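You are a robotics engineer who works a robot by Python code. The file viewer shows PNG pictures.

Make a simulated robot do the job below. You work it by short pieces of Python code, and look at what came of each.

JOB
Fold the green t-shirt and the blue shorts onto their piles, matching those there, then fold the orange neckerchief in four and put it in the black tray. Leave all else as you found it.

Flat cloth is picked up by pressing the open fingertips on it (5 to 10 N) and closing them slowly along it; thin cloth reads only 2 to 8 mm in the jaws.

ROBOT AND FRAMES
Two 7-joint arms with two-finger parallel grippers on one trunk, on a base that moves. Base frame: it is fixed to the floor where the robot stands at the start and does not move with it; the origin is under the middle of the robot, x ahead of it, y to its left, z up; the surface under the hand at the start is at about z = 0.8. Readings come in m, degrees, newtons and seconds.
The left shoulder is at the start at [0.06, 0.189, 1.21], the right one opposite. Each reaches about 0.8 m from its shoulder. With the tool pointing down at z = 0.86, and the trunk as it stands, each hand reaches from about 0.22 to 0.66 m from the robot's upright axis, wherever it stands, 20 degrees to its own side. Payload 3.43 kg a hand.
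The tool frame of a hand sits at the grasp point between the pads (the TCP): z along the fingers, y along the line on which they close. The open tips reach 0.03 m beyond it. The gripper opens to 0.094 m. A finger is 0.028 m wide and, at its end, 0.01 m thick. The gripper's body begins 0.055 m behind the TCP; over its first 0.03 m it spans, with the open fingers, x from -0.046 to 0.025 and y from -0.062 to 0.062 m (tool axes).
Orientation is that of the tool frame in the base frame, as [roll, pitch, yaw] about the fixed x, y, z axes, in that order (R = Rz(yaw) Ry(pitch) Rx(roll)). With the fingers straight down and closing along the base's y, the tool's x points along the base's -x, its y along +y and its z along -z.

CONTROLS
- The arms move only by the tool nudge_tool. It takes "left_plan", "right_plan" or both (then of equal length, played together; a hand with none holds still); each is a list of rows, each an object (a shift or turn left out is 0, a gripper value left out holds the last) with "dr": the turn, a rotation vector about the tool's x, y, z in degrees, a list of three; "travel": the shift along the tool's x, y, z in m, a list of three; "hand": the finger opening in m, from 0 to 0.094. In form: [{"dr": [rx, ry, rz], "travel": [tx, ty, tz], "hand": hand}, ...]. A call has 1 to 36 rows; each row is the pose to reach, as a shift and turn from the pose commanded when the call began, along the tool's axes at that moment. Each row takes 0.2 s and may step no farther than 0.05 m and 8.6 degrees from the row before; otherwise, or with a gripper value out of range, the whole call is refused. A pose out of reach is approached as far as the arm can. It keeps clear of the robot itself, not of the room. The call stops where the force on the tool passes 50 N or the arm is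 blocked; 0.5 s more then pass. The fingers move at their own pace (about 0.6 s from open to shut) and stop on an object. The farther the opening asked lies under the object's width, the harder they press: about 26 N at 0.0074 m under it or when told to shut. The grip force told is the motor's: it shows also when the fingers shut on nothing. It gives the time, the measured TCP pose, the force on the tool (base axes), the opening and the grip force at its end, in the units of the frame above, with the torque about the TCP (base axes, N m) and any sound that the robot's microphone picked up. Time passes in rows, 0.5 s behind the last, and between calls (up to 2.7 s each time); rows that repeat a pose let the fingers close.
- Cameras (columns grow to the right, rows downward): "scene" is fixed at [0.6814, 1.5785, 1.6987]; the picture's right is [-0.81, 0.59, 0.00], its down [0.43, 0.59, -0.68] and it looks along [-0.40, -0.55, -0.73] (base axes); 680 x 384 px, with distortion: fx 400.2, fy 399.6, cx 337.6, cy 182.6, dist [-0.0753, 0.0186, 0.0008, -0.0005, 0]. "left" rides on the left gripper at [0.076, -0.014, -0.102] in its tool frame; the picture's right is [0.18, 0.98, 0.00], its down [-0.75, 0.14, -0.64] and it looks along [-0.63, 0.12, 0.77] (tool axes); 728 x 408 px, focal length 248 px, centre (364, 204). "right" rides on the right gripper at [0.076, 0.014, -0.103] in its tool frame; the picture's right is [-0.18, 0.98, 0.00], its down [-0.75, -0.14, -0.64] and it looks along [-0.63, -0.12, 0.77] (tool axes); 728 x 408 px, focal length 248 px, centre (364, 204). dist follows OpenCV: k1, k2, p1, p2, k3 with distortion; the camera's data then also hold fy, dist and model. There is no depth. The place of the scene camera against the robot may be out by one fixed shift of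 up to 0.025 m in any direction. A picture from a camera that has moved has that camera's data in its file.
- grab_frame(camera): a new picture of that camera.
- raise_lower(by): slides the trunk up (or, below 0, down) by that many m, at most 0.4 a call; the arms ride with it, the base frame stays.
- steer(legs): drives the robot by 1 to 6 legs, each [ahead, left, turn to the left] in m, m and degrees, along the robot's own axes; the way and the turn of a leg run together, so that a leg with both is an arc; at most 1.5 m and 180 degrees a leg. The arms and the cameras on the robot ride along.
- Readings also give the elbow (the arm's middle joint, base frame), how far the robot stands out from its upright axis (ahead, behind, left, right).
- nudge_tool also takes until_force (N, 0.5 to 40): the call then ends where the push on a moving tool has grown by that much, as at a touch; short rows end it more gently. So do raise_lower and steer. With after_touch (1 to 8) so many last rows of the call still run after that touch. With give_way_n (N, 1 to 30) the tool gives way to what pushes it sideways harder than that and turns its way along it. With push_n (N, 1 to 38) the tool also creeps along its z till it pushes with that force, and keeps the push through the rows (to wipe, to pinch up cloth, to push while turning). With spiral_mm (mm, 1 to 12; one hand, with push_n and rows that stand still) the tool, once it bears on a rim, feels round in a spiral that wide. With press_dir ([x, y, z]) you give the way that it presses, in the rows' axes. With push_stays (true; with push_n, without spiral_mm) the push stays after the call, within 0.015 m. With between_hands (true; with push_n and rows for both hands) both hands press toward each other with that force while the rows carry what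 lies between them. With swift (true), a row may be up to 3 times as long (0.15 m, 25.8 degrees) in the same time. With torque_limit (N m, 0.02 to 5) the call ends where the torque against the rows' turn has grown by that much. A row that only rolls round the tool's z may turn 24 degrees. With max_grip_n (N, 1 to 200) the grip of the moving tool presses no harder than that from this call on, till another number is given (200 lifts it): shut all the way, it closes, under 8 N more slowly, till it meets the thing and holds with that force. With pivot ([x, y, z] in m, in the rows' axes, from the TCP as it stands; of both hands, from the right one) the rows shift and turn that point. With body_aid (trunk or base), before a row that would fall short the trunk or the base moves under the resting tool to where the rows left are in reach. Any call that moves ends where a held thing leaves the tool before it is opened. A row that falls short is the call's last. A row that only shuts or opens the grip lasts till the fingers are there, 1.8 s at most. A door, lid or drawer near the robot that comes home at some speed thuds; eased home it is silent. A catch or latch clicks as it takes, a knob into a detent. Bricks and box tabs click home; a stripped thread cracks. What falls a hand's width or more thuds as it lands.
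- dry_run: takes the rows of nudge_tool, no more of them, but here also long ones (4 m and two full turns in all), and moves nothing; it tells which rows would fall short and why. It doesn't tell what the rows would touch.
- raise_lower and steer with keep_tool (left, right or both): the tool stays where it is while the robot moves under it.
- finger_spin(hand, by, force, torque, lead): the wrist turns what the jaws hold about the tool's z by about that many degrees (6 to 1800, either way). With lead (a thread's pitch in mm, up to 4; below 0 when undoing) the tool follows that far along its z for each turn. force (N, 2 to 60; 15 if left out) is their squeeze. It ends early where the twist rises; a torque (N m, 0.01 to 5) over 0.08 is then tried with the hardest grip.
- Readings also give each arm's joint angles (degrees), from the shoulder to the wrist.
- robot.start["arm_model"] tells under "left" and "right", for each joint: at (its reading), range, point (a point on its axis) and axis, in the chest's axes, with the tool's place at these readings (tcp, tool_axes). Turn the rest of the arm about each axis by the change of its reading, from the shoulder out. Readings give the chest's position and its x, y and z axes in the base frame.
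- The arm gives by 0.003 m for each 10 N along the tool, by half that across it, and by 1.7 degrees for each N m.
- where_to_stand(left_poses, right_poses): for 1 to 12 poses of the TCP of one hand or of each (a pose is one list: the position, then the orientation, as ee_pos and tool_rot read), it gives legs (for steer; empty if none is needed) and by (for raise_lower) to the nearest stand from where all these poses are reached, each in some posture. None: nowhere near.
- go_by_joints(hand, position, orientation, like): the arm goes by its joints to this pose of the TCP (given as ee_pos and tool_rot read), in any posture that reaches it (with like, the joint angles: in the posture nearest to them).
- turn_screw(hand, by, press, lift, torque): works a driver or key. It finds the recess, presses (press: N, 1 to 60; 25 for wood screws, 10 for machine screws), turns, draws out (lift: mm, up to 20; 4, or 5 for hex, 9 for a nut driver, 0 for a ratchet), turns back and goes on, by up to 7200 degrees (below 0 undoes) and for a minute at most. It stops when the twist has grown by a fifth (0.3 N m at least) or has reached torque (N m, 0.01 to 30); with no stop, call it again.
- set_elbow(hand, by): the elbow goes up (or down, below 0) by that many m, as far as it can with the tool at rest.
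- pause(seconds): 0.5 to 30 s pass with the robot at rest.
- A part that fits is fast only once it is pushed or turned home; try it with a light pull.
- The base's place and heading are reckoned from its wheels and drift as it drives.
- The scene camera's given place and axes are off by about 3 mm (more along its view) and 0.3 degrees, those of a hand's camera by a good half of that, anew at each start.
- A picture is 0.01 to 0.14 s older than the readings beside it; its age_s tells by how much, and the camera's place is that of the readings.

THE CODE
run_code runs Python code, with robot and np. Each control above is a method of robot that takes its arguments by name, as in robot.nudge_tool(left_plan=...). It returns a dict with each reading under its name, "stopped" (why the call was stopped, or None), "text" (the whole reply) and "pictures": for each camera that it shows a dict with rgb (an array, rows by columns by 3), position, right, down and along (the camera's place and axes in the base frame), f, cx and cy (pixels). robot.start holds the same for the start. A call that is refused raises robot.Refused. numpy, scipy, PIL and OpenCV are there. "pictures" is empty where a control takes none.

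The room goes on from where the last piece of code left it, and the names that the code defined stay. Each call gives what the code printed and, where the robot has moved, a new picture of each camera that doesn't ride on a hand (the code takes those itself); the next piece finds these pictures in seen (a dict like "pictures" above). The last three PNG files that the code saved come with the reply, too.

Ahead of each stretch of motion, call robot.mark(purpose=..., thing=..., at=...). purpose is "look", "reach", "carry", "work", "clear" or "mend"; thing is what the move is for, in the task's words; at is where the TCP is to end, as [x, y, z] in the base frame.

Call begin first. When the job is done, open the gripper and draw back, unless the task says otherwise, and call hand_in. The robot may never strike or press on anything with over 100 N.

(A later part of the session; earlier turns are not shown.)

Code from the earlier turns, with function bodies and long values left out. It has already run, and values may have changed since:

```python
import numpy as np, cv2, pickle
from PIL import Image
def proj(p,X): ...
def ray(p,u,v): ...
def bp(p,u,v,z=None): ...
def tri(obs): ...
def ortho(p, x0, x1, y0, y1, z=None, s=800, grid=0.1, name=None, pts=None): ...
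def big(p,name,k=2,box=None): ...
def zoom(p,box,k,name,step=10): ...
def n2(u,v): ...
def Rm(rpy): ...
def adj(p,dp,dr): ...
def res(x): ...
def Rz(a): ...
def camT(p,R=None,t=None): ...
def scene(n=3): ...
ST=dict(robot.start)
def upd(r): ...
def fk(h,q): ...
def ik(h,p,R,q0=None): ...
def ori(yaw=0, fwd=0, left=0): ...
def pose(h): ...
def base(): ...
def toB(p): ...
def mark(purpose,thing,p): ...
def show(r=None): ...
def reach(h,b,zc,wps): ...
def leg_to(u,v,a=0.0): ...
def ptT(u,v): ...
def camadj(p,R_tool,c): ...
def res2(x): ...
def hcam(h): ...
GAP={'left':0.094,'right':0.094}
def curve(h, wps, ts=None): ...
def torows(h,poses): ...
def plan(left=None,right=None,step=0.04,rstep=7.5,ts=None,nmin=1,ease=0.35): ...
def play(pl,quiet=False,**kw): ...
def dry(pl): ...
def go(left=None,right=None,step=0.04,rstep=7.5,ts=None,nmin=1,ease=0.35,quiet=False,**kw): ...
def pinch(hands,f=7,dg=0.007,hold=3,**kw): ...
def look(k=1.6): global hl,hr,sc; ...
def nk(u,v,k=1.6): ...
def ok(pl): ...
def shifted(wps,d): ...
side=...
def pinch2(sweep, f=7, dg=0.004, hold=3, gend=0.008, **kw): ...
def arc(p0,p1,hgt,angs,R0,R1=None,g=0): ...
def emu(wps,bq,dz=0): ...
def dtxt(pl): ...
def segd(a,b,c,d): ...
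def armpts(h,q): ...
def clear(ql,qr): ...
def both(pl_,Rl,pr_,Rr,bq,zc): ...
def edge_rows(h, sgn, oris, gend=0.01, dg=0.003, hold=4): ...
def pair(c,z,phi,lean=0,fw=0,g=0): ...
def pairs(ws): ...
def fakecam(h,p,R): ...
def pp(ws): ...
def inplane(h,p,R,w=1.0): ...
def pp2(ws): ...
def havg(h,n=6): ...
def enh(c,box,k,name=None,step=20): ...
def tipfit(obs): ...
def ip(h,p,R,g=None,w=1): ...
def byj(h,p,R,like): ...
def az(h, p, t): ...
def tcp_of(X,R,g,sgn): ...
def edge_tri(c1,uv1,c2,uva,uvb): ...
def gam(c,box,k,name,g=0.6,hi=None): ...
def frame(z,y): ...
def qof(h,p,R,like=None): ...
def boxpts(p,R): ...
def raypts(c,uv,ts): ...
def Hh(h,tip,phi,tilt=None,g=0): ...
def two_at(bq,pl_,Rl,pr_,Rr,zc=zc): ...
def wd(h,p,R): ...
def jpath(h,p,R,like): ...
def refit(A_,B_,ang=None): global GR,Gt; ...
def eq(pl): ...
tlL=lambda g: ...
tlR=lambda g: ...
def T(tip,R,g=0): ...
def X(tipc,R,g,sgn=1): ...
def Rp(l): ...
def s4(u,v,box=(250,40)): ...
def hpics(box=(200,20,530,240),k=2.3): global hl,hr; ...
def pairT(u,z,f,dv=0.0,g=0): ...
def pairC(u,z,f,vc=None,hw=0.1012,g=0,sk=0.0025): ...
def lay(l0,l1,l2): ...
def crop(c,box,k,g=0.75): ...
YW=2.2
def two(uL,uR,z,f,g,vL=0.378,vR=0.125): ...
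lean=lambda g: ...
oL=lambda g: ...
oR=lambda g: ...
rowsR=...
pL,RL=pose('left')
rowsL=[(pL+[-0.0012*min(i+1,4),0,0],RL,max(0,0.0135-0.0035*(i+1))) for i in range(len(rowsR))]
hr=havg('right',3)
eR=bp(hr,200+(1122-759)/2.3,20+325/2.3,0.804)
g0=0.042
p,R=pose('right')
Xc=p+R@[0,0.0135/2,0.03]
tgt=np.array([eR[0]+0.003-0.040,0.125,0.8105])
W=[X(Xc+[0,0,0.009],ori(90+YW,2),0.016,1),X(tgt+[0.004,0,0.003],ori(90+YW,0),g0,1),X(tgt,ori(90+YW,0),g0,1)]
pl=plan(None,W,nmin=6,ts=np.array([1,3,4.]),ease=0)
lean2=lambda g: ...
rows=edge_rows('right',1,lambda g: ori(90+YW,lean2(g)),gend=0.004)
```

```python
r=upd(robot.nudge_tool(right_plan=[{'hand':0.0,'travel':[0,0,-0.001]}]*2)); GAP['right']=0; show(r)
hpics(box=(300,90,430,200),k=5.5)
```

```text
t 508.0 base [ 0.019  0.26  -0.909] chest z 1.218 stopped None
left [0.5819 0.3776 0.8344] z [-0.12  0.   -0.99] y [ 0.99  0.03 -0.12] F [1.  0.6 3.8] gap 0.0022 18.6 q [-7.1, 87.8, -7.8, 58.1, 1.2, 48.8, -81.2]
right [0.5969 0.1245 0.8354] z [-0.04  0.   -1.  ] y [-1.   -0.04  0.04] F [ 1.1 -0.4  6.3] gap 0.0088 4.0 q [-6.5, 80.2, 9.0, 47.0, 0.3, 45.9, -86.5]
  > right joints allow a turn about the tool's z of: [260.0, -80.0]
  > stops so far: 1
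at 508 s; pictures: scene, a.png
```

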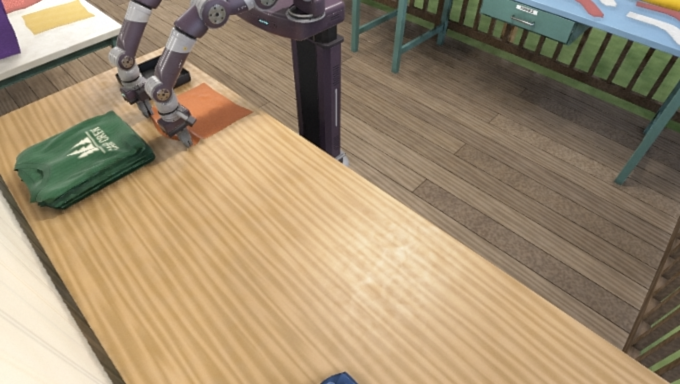

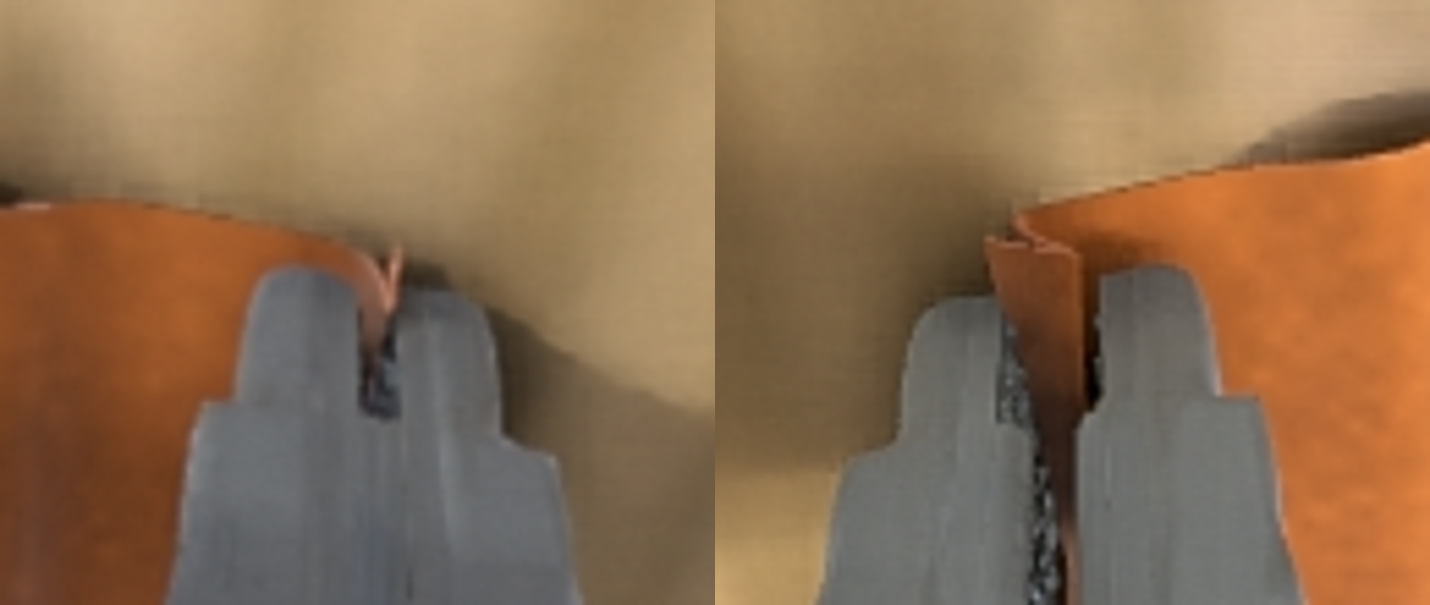

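```python
r=upd(robot.nudge_tool(right_plan=[{'hand':0.004},{'hand':0.0}])); GAP['right']=0; show(r)
hpics(box=(300,90,430,200),k=5.5)
```

```text
t 509.2 base [ 0.019  0.26  -0.909] chest z 1.218 stopped None
left [0.5819 0.3776 0.8344] z [-0.12  0.   -0.99] y [ 0.99  0.03 -0.12] F [0.3 0.8 4.1] gap 0.0022 17.7 q [-7.1, 87.7, -7.7, 58.2, 1.2, 48.7, -81.2]
right [0.5972 0.1247 0.8358] z [-0.04 -0.   -1.  ] y [-1.   -0.04  0.04] F [-0.3 -0.  -0.1] gap 0.0022 26.7 q [-6.6, 80.3, 8.8, 46.8, 0.2, 46.3, -86.4]
  > right joints allow a turn about the tool's z of: [260.0, -80.0]
  > stops so far: 1
at 509 s; pictures: scene, a.png
```

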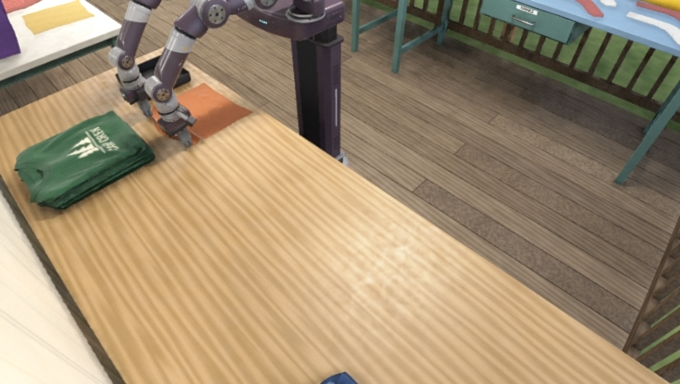

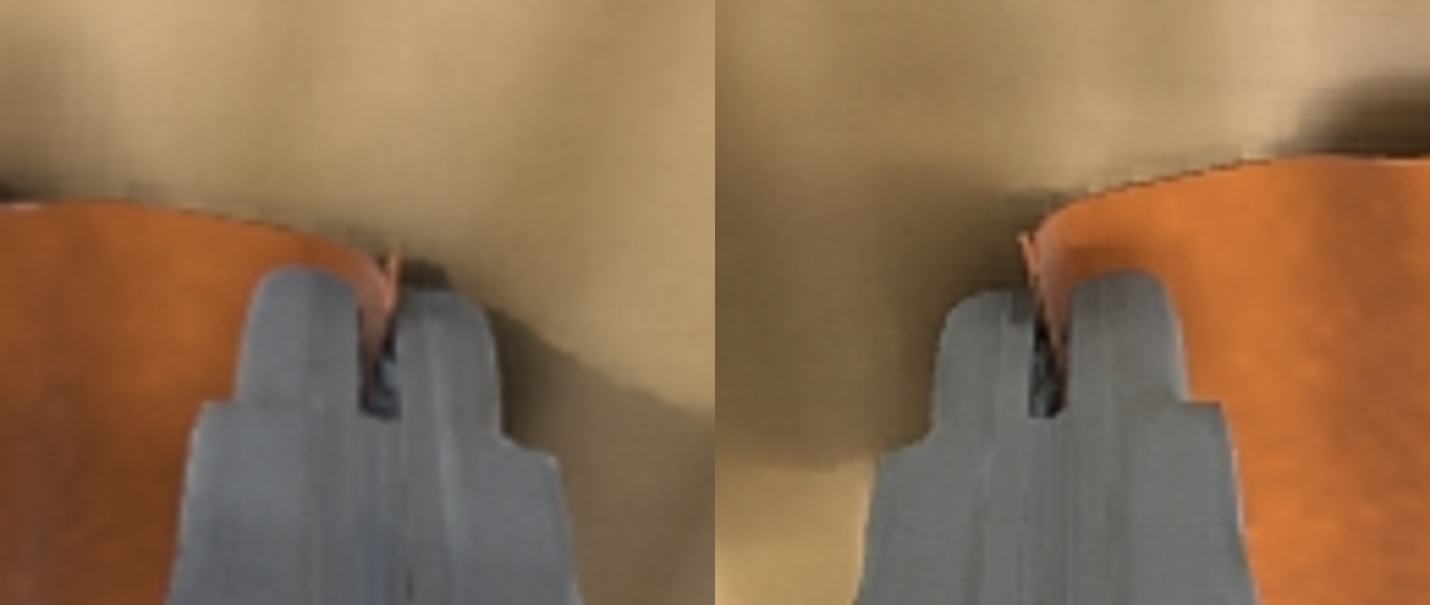

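```python
mark('work','orange neckerchief',(0.356,0.371,0.84))
W=[two(0.563,0.580,0.828,-2,0),two(0.533,0.549,0.868,2,0,vL=0.376,vR=0.124)]
pl=plan([w[0] for w in W],[w[1] for w in W],step=0.016)
if ok(pl): play(pl,quiet=True)
hl=havg('left',2); hr=havg('right',2); side([Image.fromarray(hl['rgb']),Image.fromarray(hr['rgb'])],'a.png'); show()
```

```text
t 511.2 base [ 0.019  0.26  -0.909] chest z 1.2179 stopped None
left [0.531  0.376  0.8966] z [ 0.03  0.   -1.  ] y [1.   0.04 0.03] F [-0.5 -0.1  0.1] gap 0.0022 18.7 q [-8.7, 62.2, 1.2, 91.3, -1.2, 23.2, -77.0]
right [0.5468 0.1239 0.8953] z [ 0.03 -0.   -1.  ] y [-1.   -0.04 -0.03] F [-0.2  0.  -0.6] gap 0.0022 26.3 q [-7.3, 54.9, 21.1, 72.6, -0.5, 29.6, -85.4]
at 512 s; pictures: scene, a.png
```

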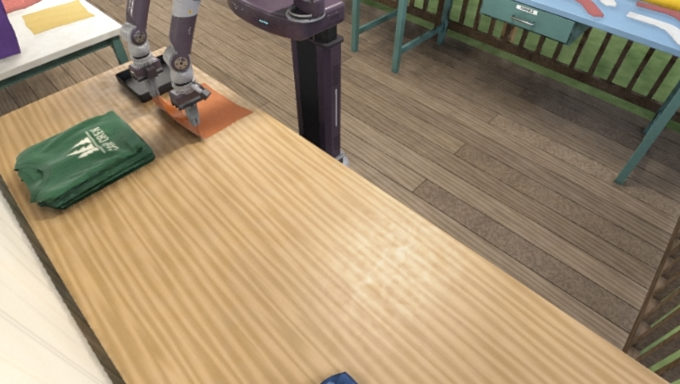

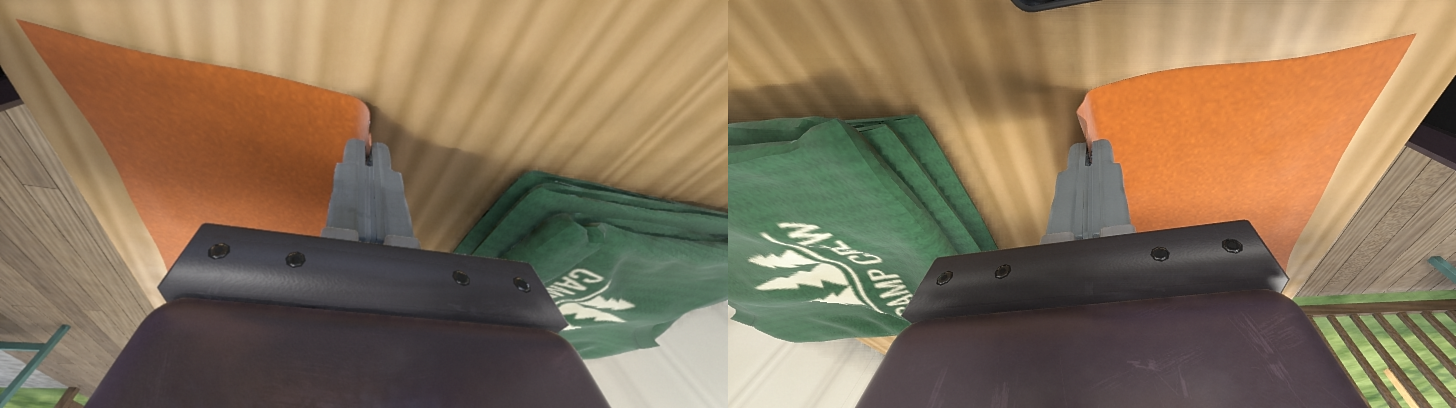

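```python
b=base()
r=upd(robot.steer(legs=[leg_to(b[0]-0.138,b[1]-0.005,b[2])])); show(r)
hl=havg('left',3); hr=havg('right',3); side([Image.fromarray(hl['rgb']),Image.fromarray(hr['rgb'])],'a.png')
side([ortho(c,0.25,0.6,0.0,0.48,z=0.804,s=1500,grid=0.05) for c in(hl,hr)],'b.png')
```

```text
t 513.0 base [-0.117  0.257 -0.709] chest z 1.2179 stopped None
left [0.3966 0.3729 0.8944] z [ 0.03  0.   -1.  ] y [1.   0.05 0.03] F [-0.2  0.2  0. ] gap 0.0022 18.7 q [-8.7, 62.4, 1.1, 91.0, -1.1, 23.5, -77.1]
right [0.4129 0.1207 0.8933] z [ 0.03 -0.   -1.  ] y [-1.   -0.05 -0.03] F [-0.1 -0.4 -0.6] gap 0.0022 25.5 q [-7.2, 55.2, 20.9, 72.3, -0.5, 29.8, -85.5]
  > stops so far: 1
at 514 s; pictures: scene, a.png, b.png
```

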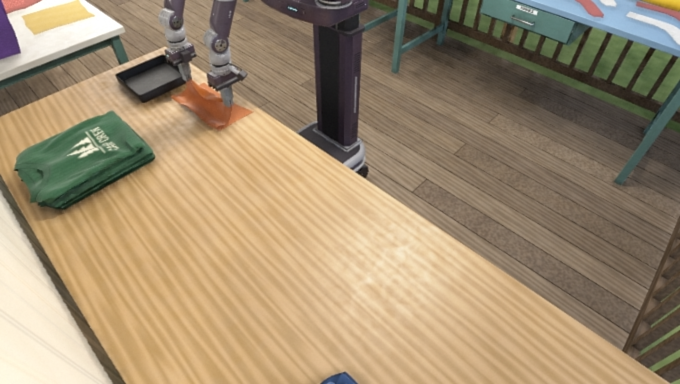

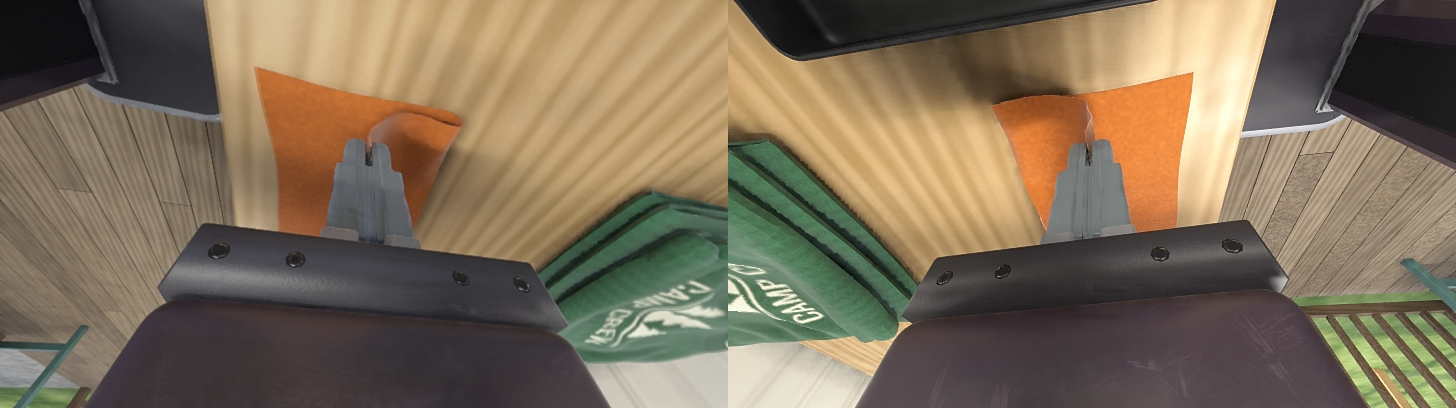

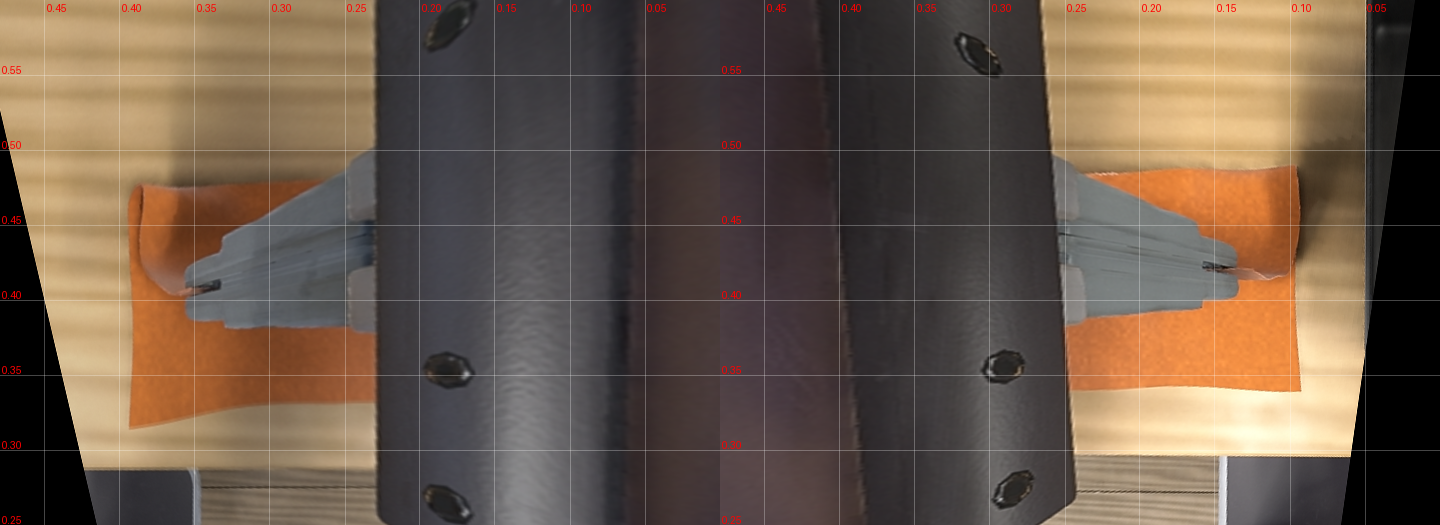

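```python
sc=scene(4); Image.fromarray(sc['rgb']).crop((150,50,270,145)).resize((960,760),Image.BICUBIC).save('s0.png')
W=[two(0.372,0.392,0.842,5,0,vL=0.371,vR=0.118),two(0.354,0.375,0.8095,7,0,vL=0.369,vR=0.116)]
pl=plan([w[0] for w in W],[w[1] for w in W],step=0.016)
if ok(pl): play(pl)
hpics(box=(220,30,520,240),k=2.4)
sc=scene(4); Image.fromarray(sc['rgb']).crop((150,50,270,145)).resize((960,760),Image.BICUBIC).save('s.png')
```

```text
rows 6
t 515.6 base [-0.117  0.257 -0.709] chest z 1.2181 stopped None
left [0.3482 0.3689 0.841 ] z [ 0.12  0.   -0.99] y [0.99 0.04 0.12] F [-0.1 -0.2  0.3] gap 0.0022 18.1 q [-10.8, 60.0, 15.0, 94.4, -22.6, 3.8, -54.0]
right [0.3683 0.1158 0.8406] z [ 0.13 -0.   -0.99] y [-0.99 -0.04 -0.13] F [-0.3 -0.1 -0.5] gap 0.0022 26.4 q [-7.7, 54.0, 30.0, 78.9, -6.2, 9.9, -79.0]
  > left joints allow a turn about the tool's z of: [150.0, -240.0]
  > right joints allow a turn about the tool's z of: [250.0, -90.0]
  > stops so far: 1
at 516 s; pictures: scene, s0.png, a.png, s.png
```

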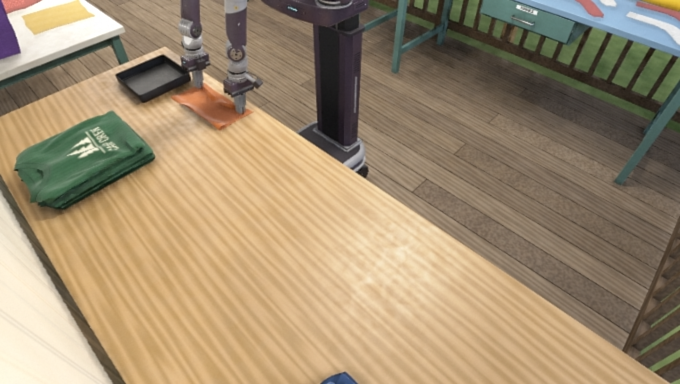

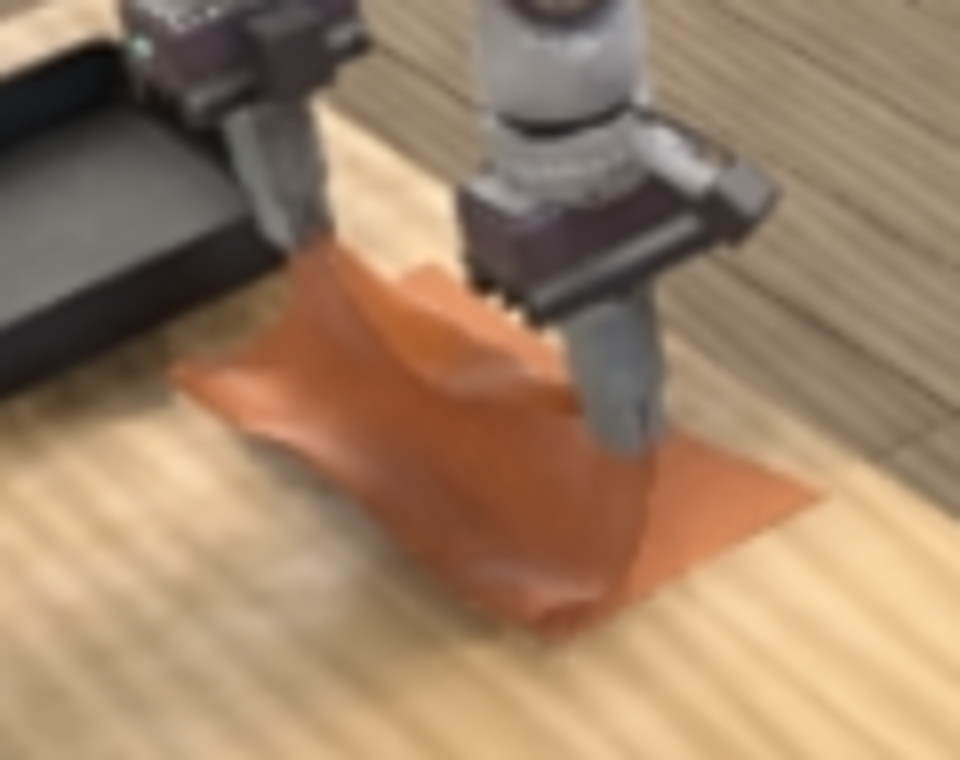

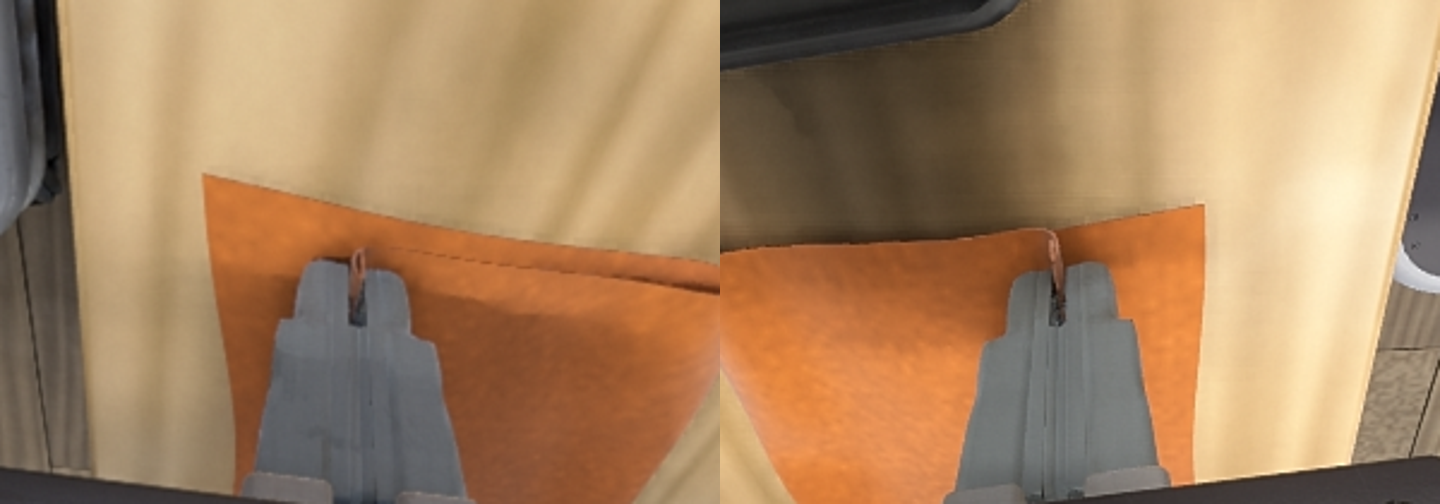

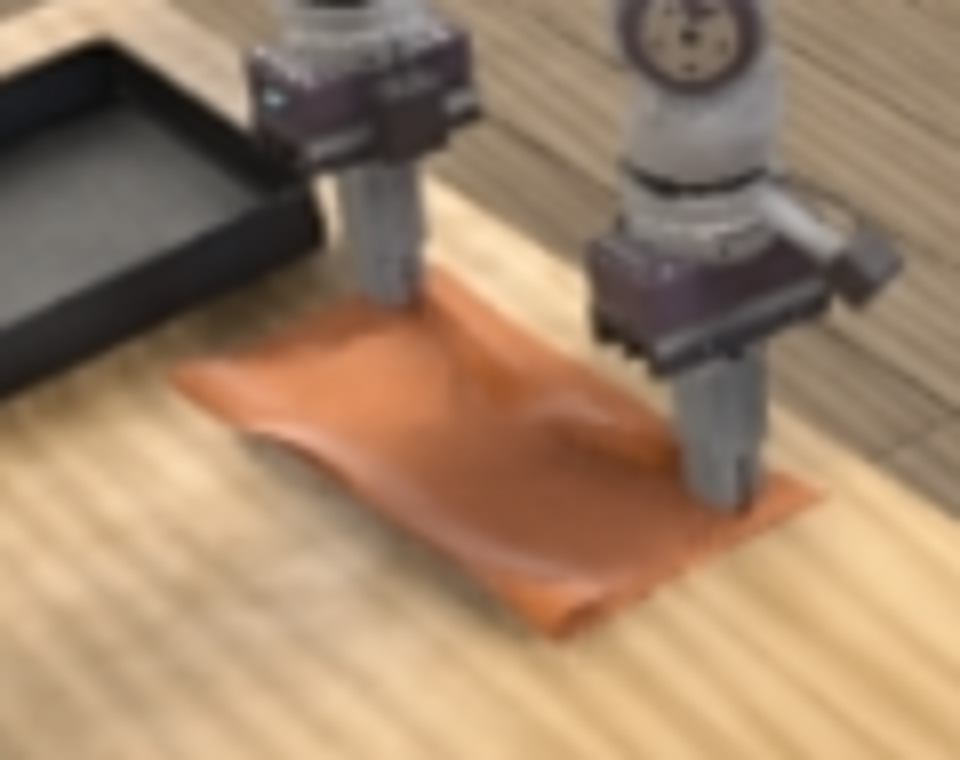

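```python
mark('clear','orange neckerchief',(0.32,0.369,0.90))
pL,RL=pose('left'); pR,RR=pose('right')
XL=pL+RL@[0,0.001,0.03]; XR=pR+RR@[0,-0.001,0.03]; print(XL,XR)
GAP['left']=GAP['right']=0.002
g=0.026
L=X(XL+[0,0,-0.0015],ori(-90+YW,2),g,1); R=X(XR+[0,0,-0.001],ori(90+YW,2),g,-1)
pl=plan([L],[R],nmin=4,ease=0)
if ok(pl): play(pl)
hpics(box=(220,30,520,240),k=2.4)
sc=scene(4); Image.fromarray(sc['rgb']).crop((150,50,270,145)).resize((960,760),Image.BICUBIC).save('s.png')
```

```text
[0.35288203 0.3689589  0.81135382] [0.37304056 0.11575198 0.81096261]
rows 4
t 516.8 base [-0.117  0.257 -0.709] chest z 1.2181 stopped None
left [0.3375 0.368  0.8391] z [ 0.04  0.   -1.  ] y [1.   0.04 0.04] F [-0.2  0.   0.2] gap 0.0262 0.0 q [-10.7, 64.9, 6.2, 97.9, -3.1, 8.8, -73.5]
right [0.3596 0.1159 0.84  ] z [ 0.04 -0.   -1.  ] y [-1.   -0.04 -0.04] F [-0.2 -0.2 -0.5] gap 0.0262 0.0 q [-7.4, 55.5, 27.9, 78.0, -1.1, 16.3, -84.3]
  > left joints allow a turn about the tool's z of: [100.0, -250.0]
  > right joints allow a turn about the tool's z of: [250.0, -80.0]
  > stops so far: 1
at 517 s; pictures: scene, a.png, s.png
```

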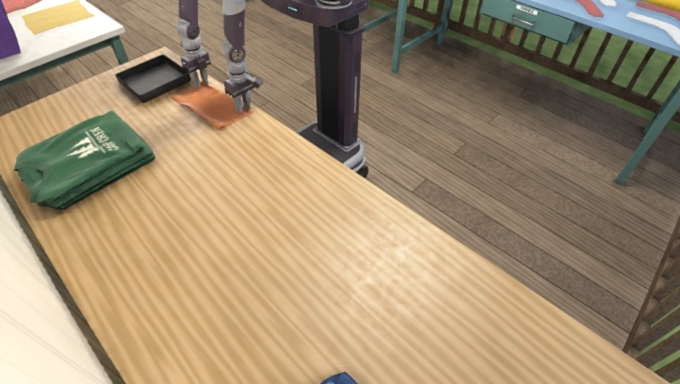

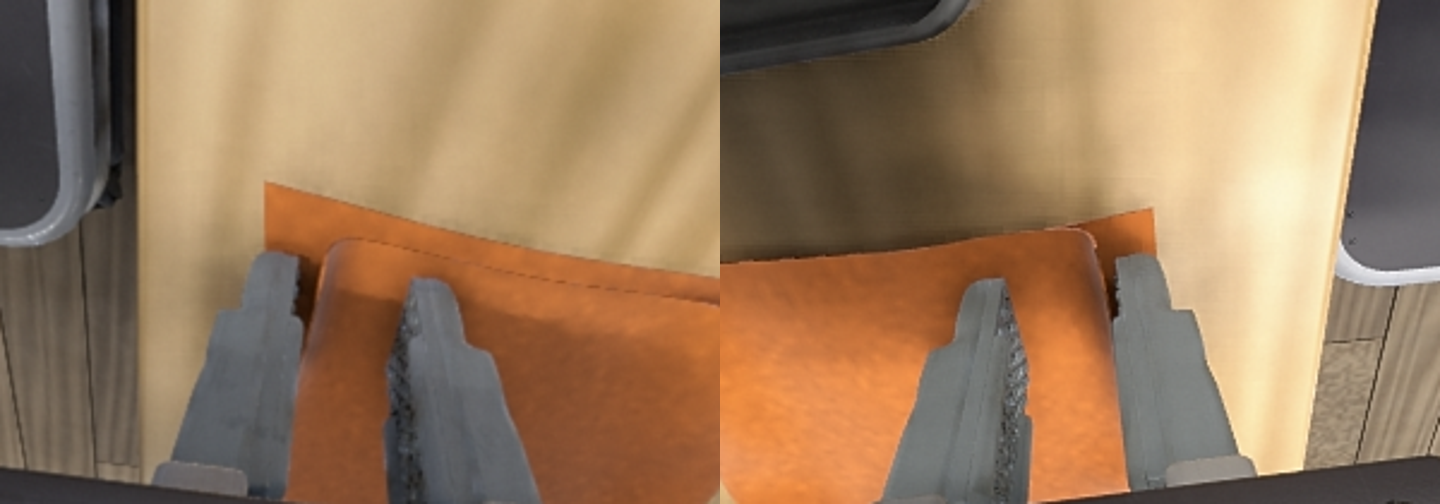

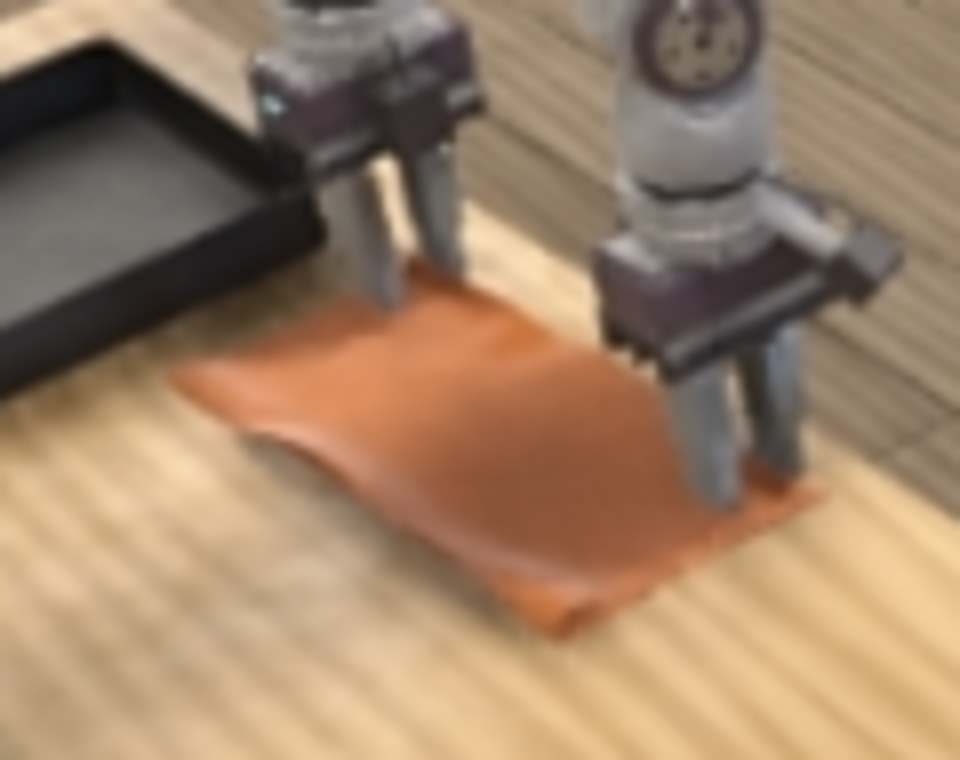

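```python
pL,RL=pose('left'); pR,RR=pose('right')
XL=pL+RL@[0,0.013,0.03]; XR=pR+RR@[0,-0.013,0.03]
g=0.044
WL=[X(XL+[0,0,0.003],ori(-90+YW,0),g,1),X(XL+[-0.005,0.003,0.05],ori(-90+YW,0),g,1),T((0.30,0.46,0.95),ori(-75,0),g),T((0.21,0.62,1.02),ori(-50,0),g)]
WR=[X(XR+[0,0,0.003],ori(90+YW,0),g,-1),X(XR+[-0.005,0,0.05],ori(90+YW,0),g,-1),T((0.345,0.114,0.895),ori(50,0),0.046),T((0.343,0.112,0.90),ori(YW,0),0.046)]
pl=plan(WL,WR,step=0.045,rstep=8.2,ts=np.array([3,6,12,19.]),nmin=19,ease=0.0)
print(dtxt(pl))
if ok(pl): play(pl)
sc=scene(5); Image.fromarray(sc['rgb']).crop((150,50,270,145)).resize((960,760),Image.BICUBIC).save('s.png')
hr=havg('right',3); Image.fromarray(hr['rgb']).resize((1456,816),Image.BICUBIC).save('a.png')
ortho(hr,0.25,0.6,0.0,0.48,z=0.805,s=2000,grid=0.05,name='b.png')
```

```text
19 rows: every row is in reach
rows 19
t 521.6 base [-0.117  0.257 -0.709] chest z 1.218 stopped None
left [0.2098 0.6213 1.0494] z [-0. -0. -1.] y [ 0.77  0.64 -0.  ] F [-0.   0.3  0.1] gap 0.044 0.1 q [34.3, 24.3, 4.4, 126.3, 0.4, 25.1, -84.3]
right [0.3422 0.1117 0.93  ] z [-0.01  0.   -1.  ] y [-0.04  1.    0.  ] F [-0.3 -0.2 -0.3] gap 0.0471 0.2 q [-6.8, 40.0, 27.4, 88.7, 0.5, 24.1, 3.3]
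  > left joints allow a turn about the tool's z of: [90.0, -250.0]
  > right joints allow a turn about the tool's z of: [160.0, -170.0]
  > stops so far: 1
at 522 s; pictures: scene, s.png, a.png, b.png
```

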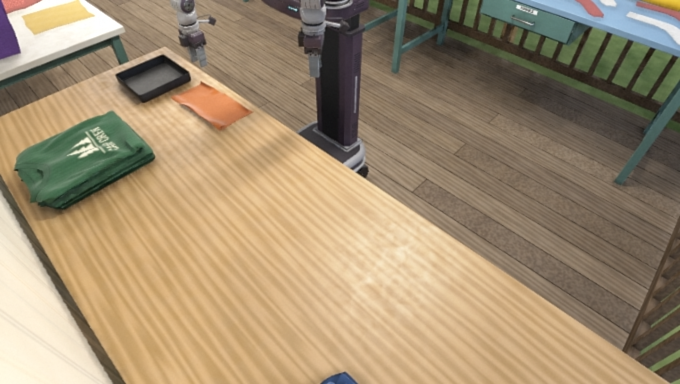

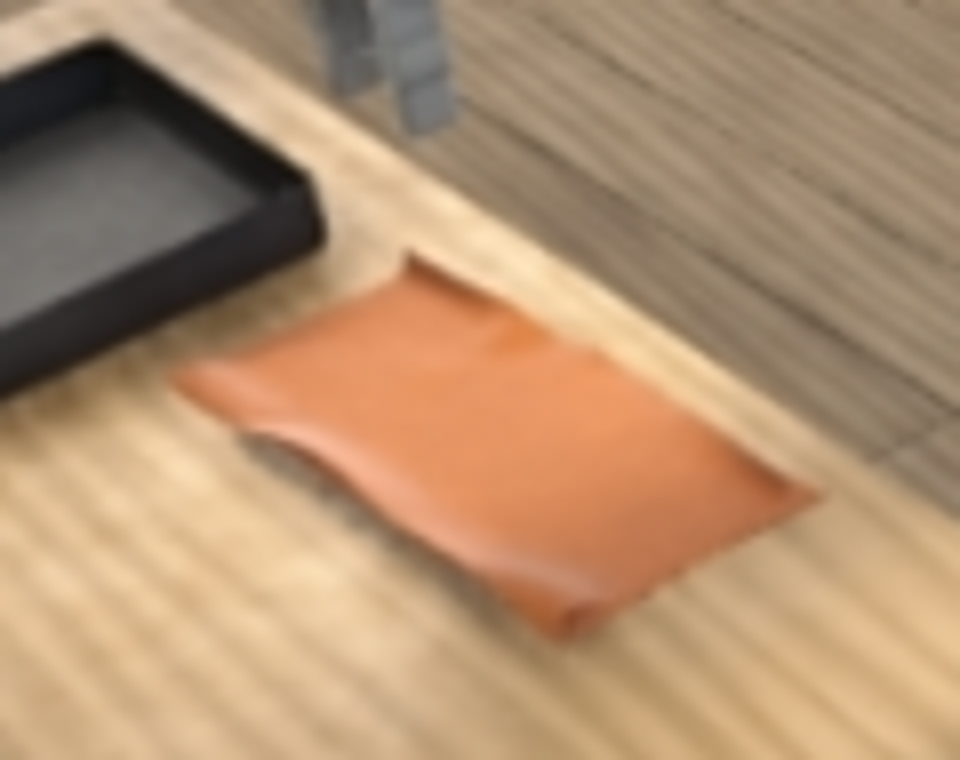

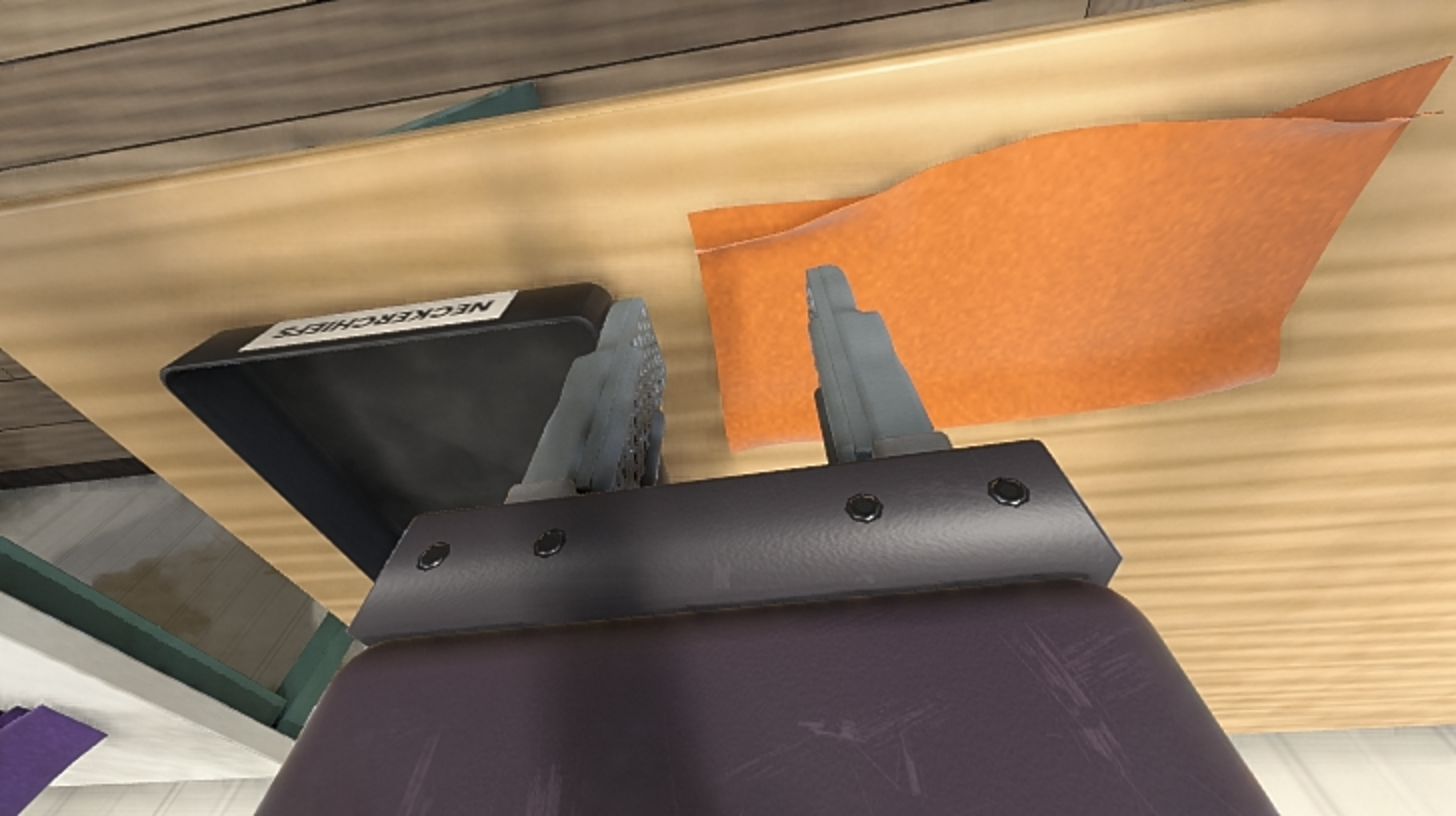

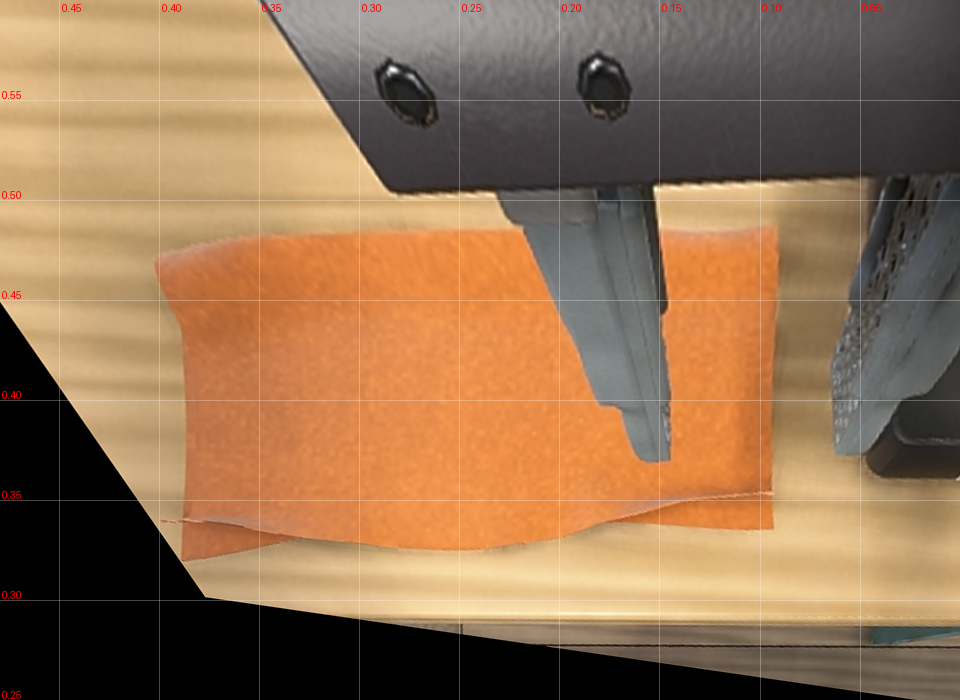

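```python
mark('reach','orange neckerchief',(0.412,0.112,0.835))
b=base()
r=upd(robot.steer(legs=[leg_to(b[0]+0.07,b[1],b[2])])); 
hr=havg('right',3); ortho(hr,0.3,0.62,-0.2,0.42,z=0.805,s=2000,grid=0.05,name='b.png')
show(r)
```

```text
t 523.1 base [-0.05   0.256 -0.409] chest z 1.2179 stopped None
left [0.2833 0.6213 1.0485] z [-0. -0. -1.] y [ 0.77  0.64 -0.01] F [0.2 0.1 0.2] gap 0.044 0.0 q [34.2, 24.4, 4.3, 126.1, 0.3, 25.3, -84.1]
right [0.4142 0.1116 0.9286] z [-0.01  0.   -1.  ] y [-0.04  1.    0.  ] F [-0.4 -0.5 -0.5] gap 0.0471 0.0 q [-6.7, 40.1, 27.3, 88.6, 0.6, 24.2, 3.3]
  > stops so far: 1
at 523 s; pictures: scene, b.png
```

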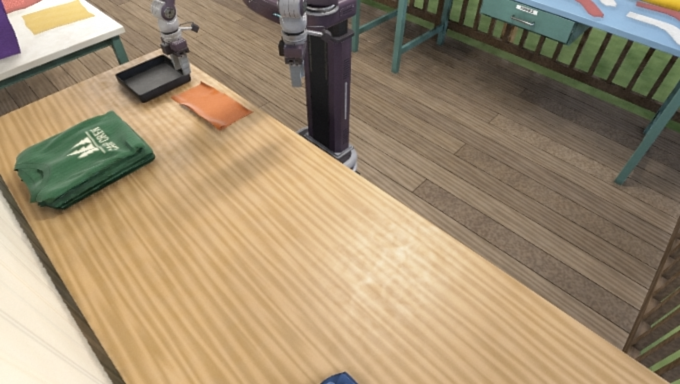

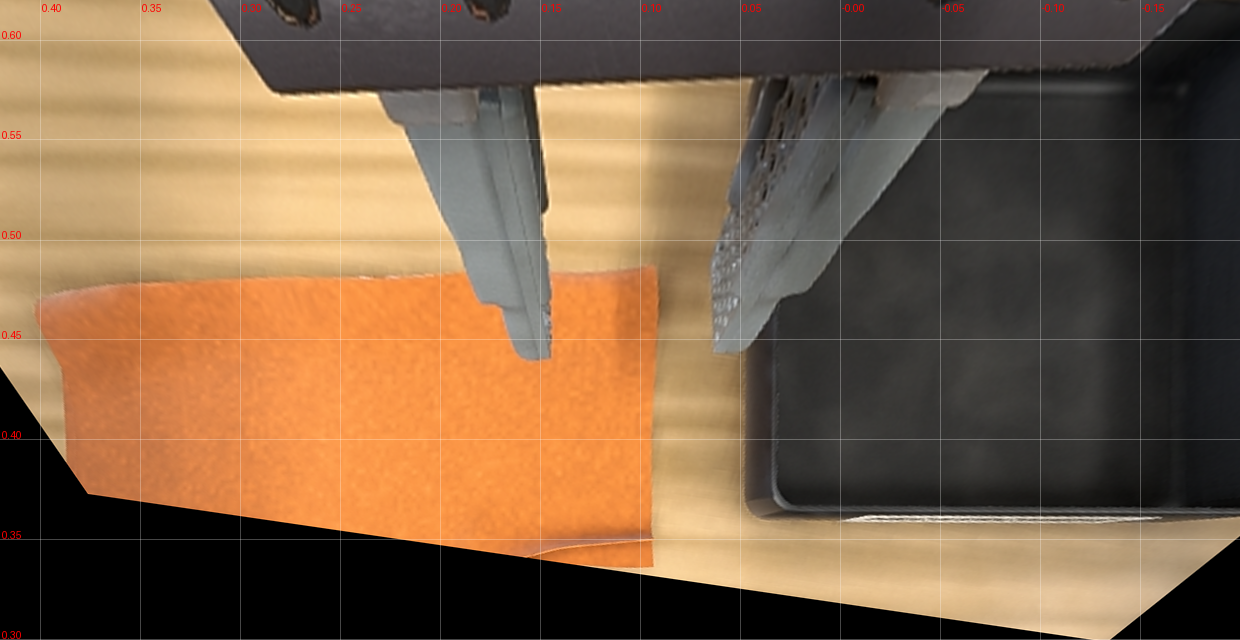

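```python
g0=0.046
l3=lambda g: min(5,np.degrees(np.arcsin(0.0011/(g+0.003))))
o3=lambda g: ori(0,0,l3(g))
pl=plan(None,[X((0.411,0.136,0.8105),o3(g0),g0,1)],step=0.025,nmin=6)
if ok(pl): play(pl,quiet=True)
ROWS=edge_rows('right',1,o3,gend=0.010)
print(len(ROWS),[round(r[2],4) for r in ROWS])
r=play({'right':ROWS[:9]},push_n=7); print(ST['right_torque'] if 'right_torque' in ST else [k for k in ST if 'torq' in k])
hr=havg('right',3); Image.fromarray(hr['rgb']).crop((180,0,560,250)).resize((1330,875),Image.BICUBIC).save('a.png')
```

```text
18 [0.046, 0.046, 0.046, 0.046, np.float64(0.043), np.float64(0.04), np.float64(0.037), np.float64(0.034), np.float64(0.031), np.float64(0.028), np.float64(0.025), np.float64(0.022), np.float64(0.019), np.float64(0.016), np.float64(0.013), 0, 0, 0]
rows 9
t 527.2 base [-0.05   0.256 -0.409] chest z 1.2181 stopped None
left [0.2801 0.6212 1.0493] z [-0. -0. -1.] y [ 0.77  0.64 -0.  ] F [-0.6  0.1  0.2] gap 0.044 0.0 q [34.2, 24.4, 4.4, 126.1, 0.4, 25.2, -84.1]
right [0.4108 0.1192 0.834 ] z [ 0.    0.04 -1.  ] y [-0.    1.    0.04] F [ 0.6 -0.6  7.3] gap 0.0306 0.0 q [-6.9, 55.0, 30.0, 78.4, 7.6, 16.3, -1.1]
  > right joints allow a turn about the tool's z of: [170.0, -170.0]
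  > stops so far: 1
[-0.02, -0.16, 0.02]
at 527 s; pictures: scene, a.png
```

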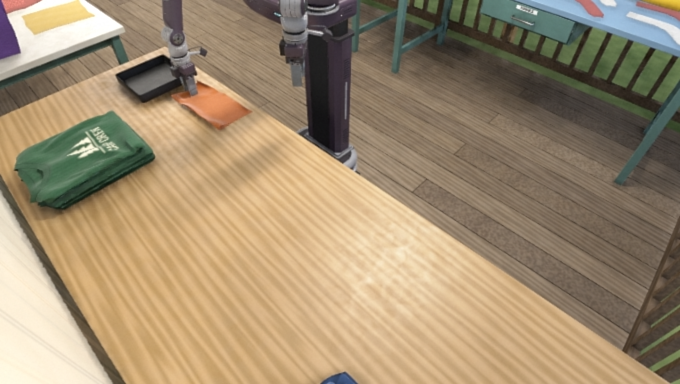

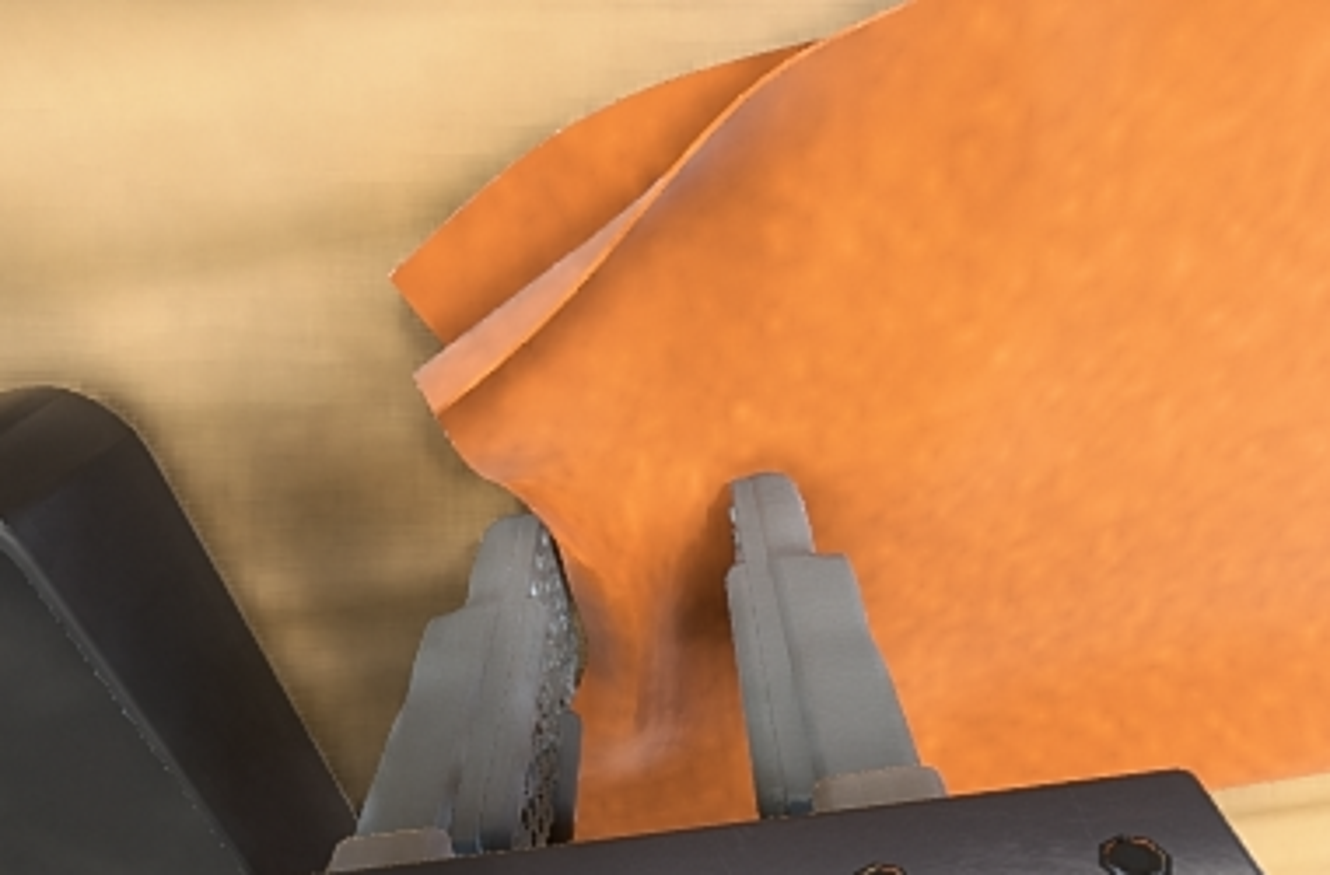

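```python
r=play({'right':edge_rows('right',1,o3,gend=0.010,hold=1)},push_n=7)
hr=havg('right',3); Image.fromarray(hr['rgb']).crop((180,0,560,250)).resize((1330,875),Image.BICUBIC).save('a.png')
sc=scene(5); Image.fromarray(sc['rgb']).crop((150,50,270,145)).resize((960,760),Image.BICUBIC).save('s.png')
```

```text
rows 10
t 529.7 base [-0.05   0.256 -0.409] chest z 1.2181 stopped None
left [0.28   0.6213 1.0494] z [-0. -0. -1.] y [ 0.77  0.64 -0.  ] F [-0.6  0.2  0.1] gap 0.044 0.1 q [34.2, 24.4, 4.4, 126.1, 0.4, 25.2, -84.1]
right [0.411  0.1285 0.8344] z [-0.    0.08 -1.  ] y [-0.    1.    0.08] F [ 0.1 -1.2  5.8] gap 0.0046 6.1 q [-7.0, 54.7, 30.8, 77.3, 15.2, 17.3, -8.3]
  > right joints allow a turn about the tool's z of: [180.0, -170.0]
  > stops so far: 1
at 530 s; pictures: scene, a.png, s.png
```

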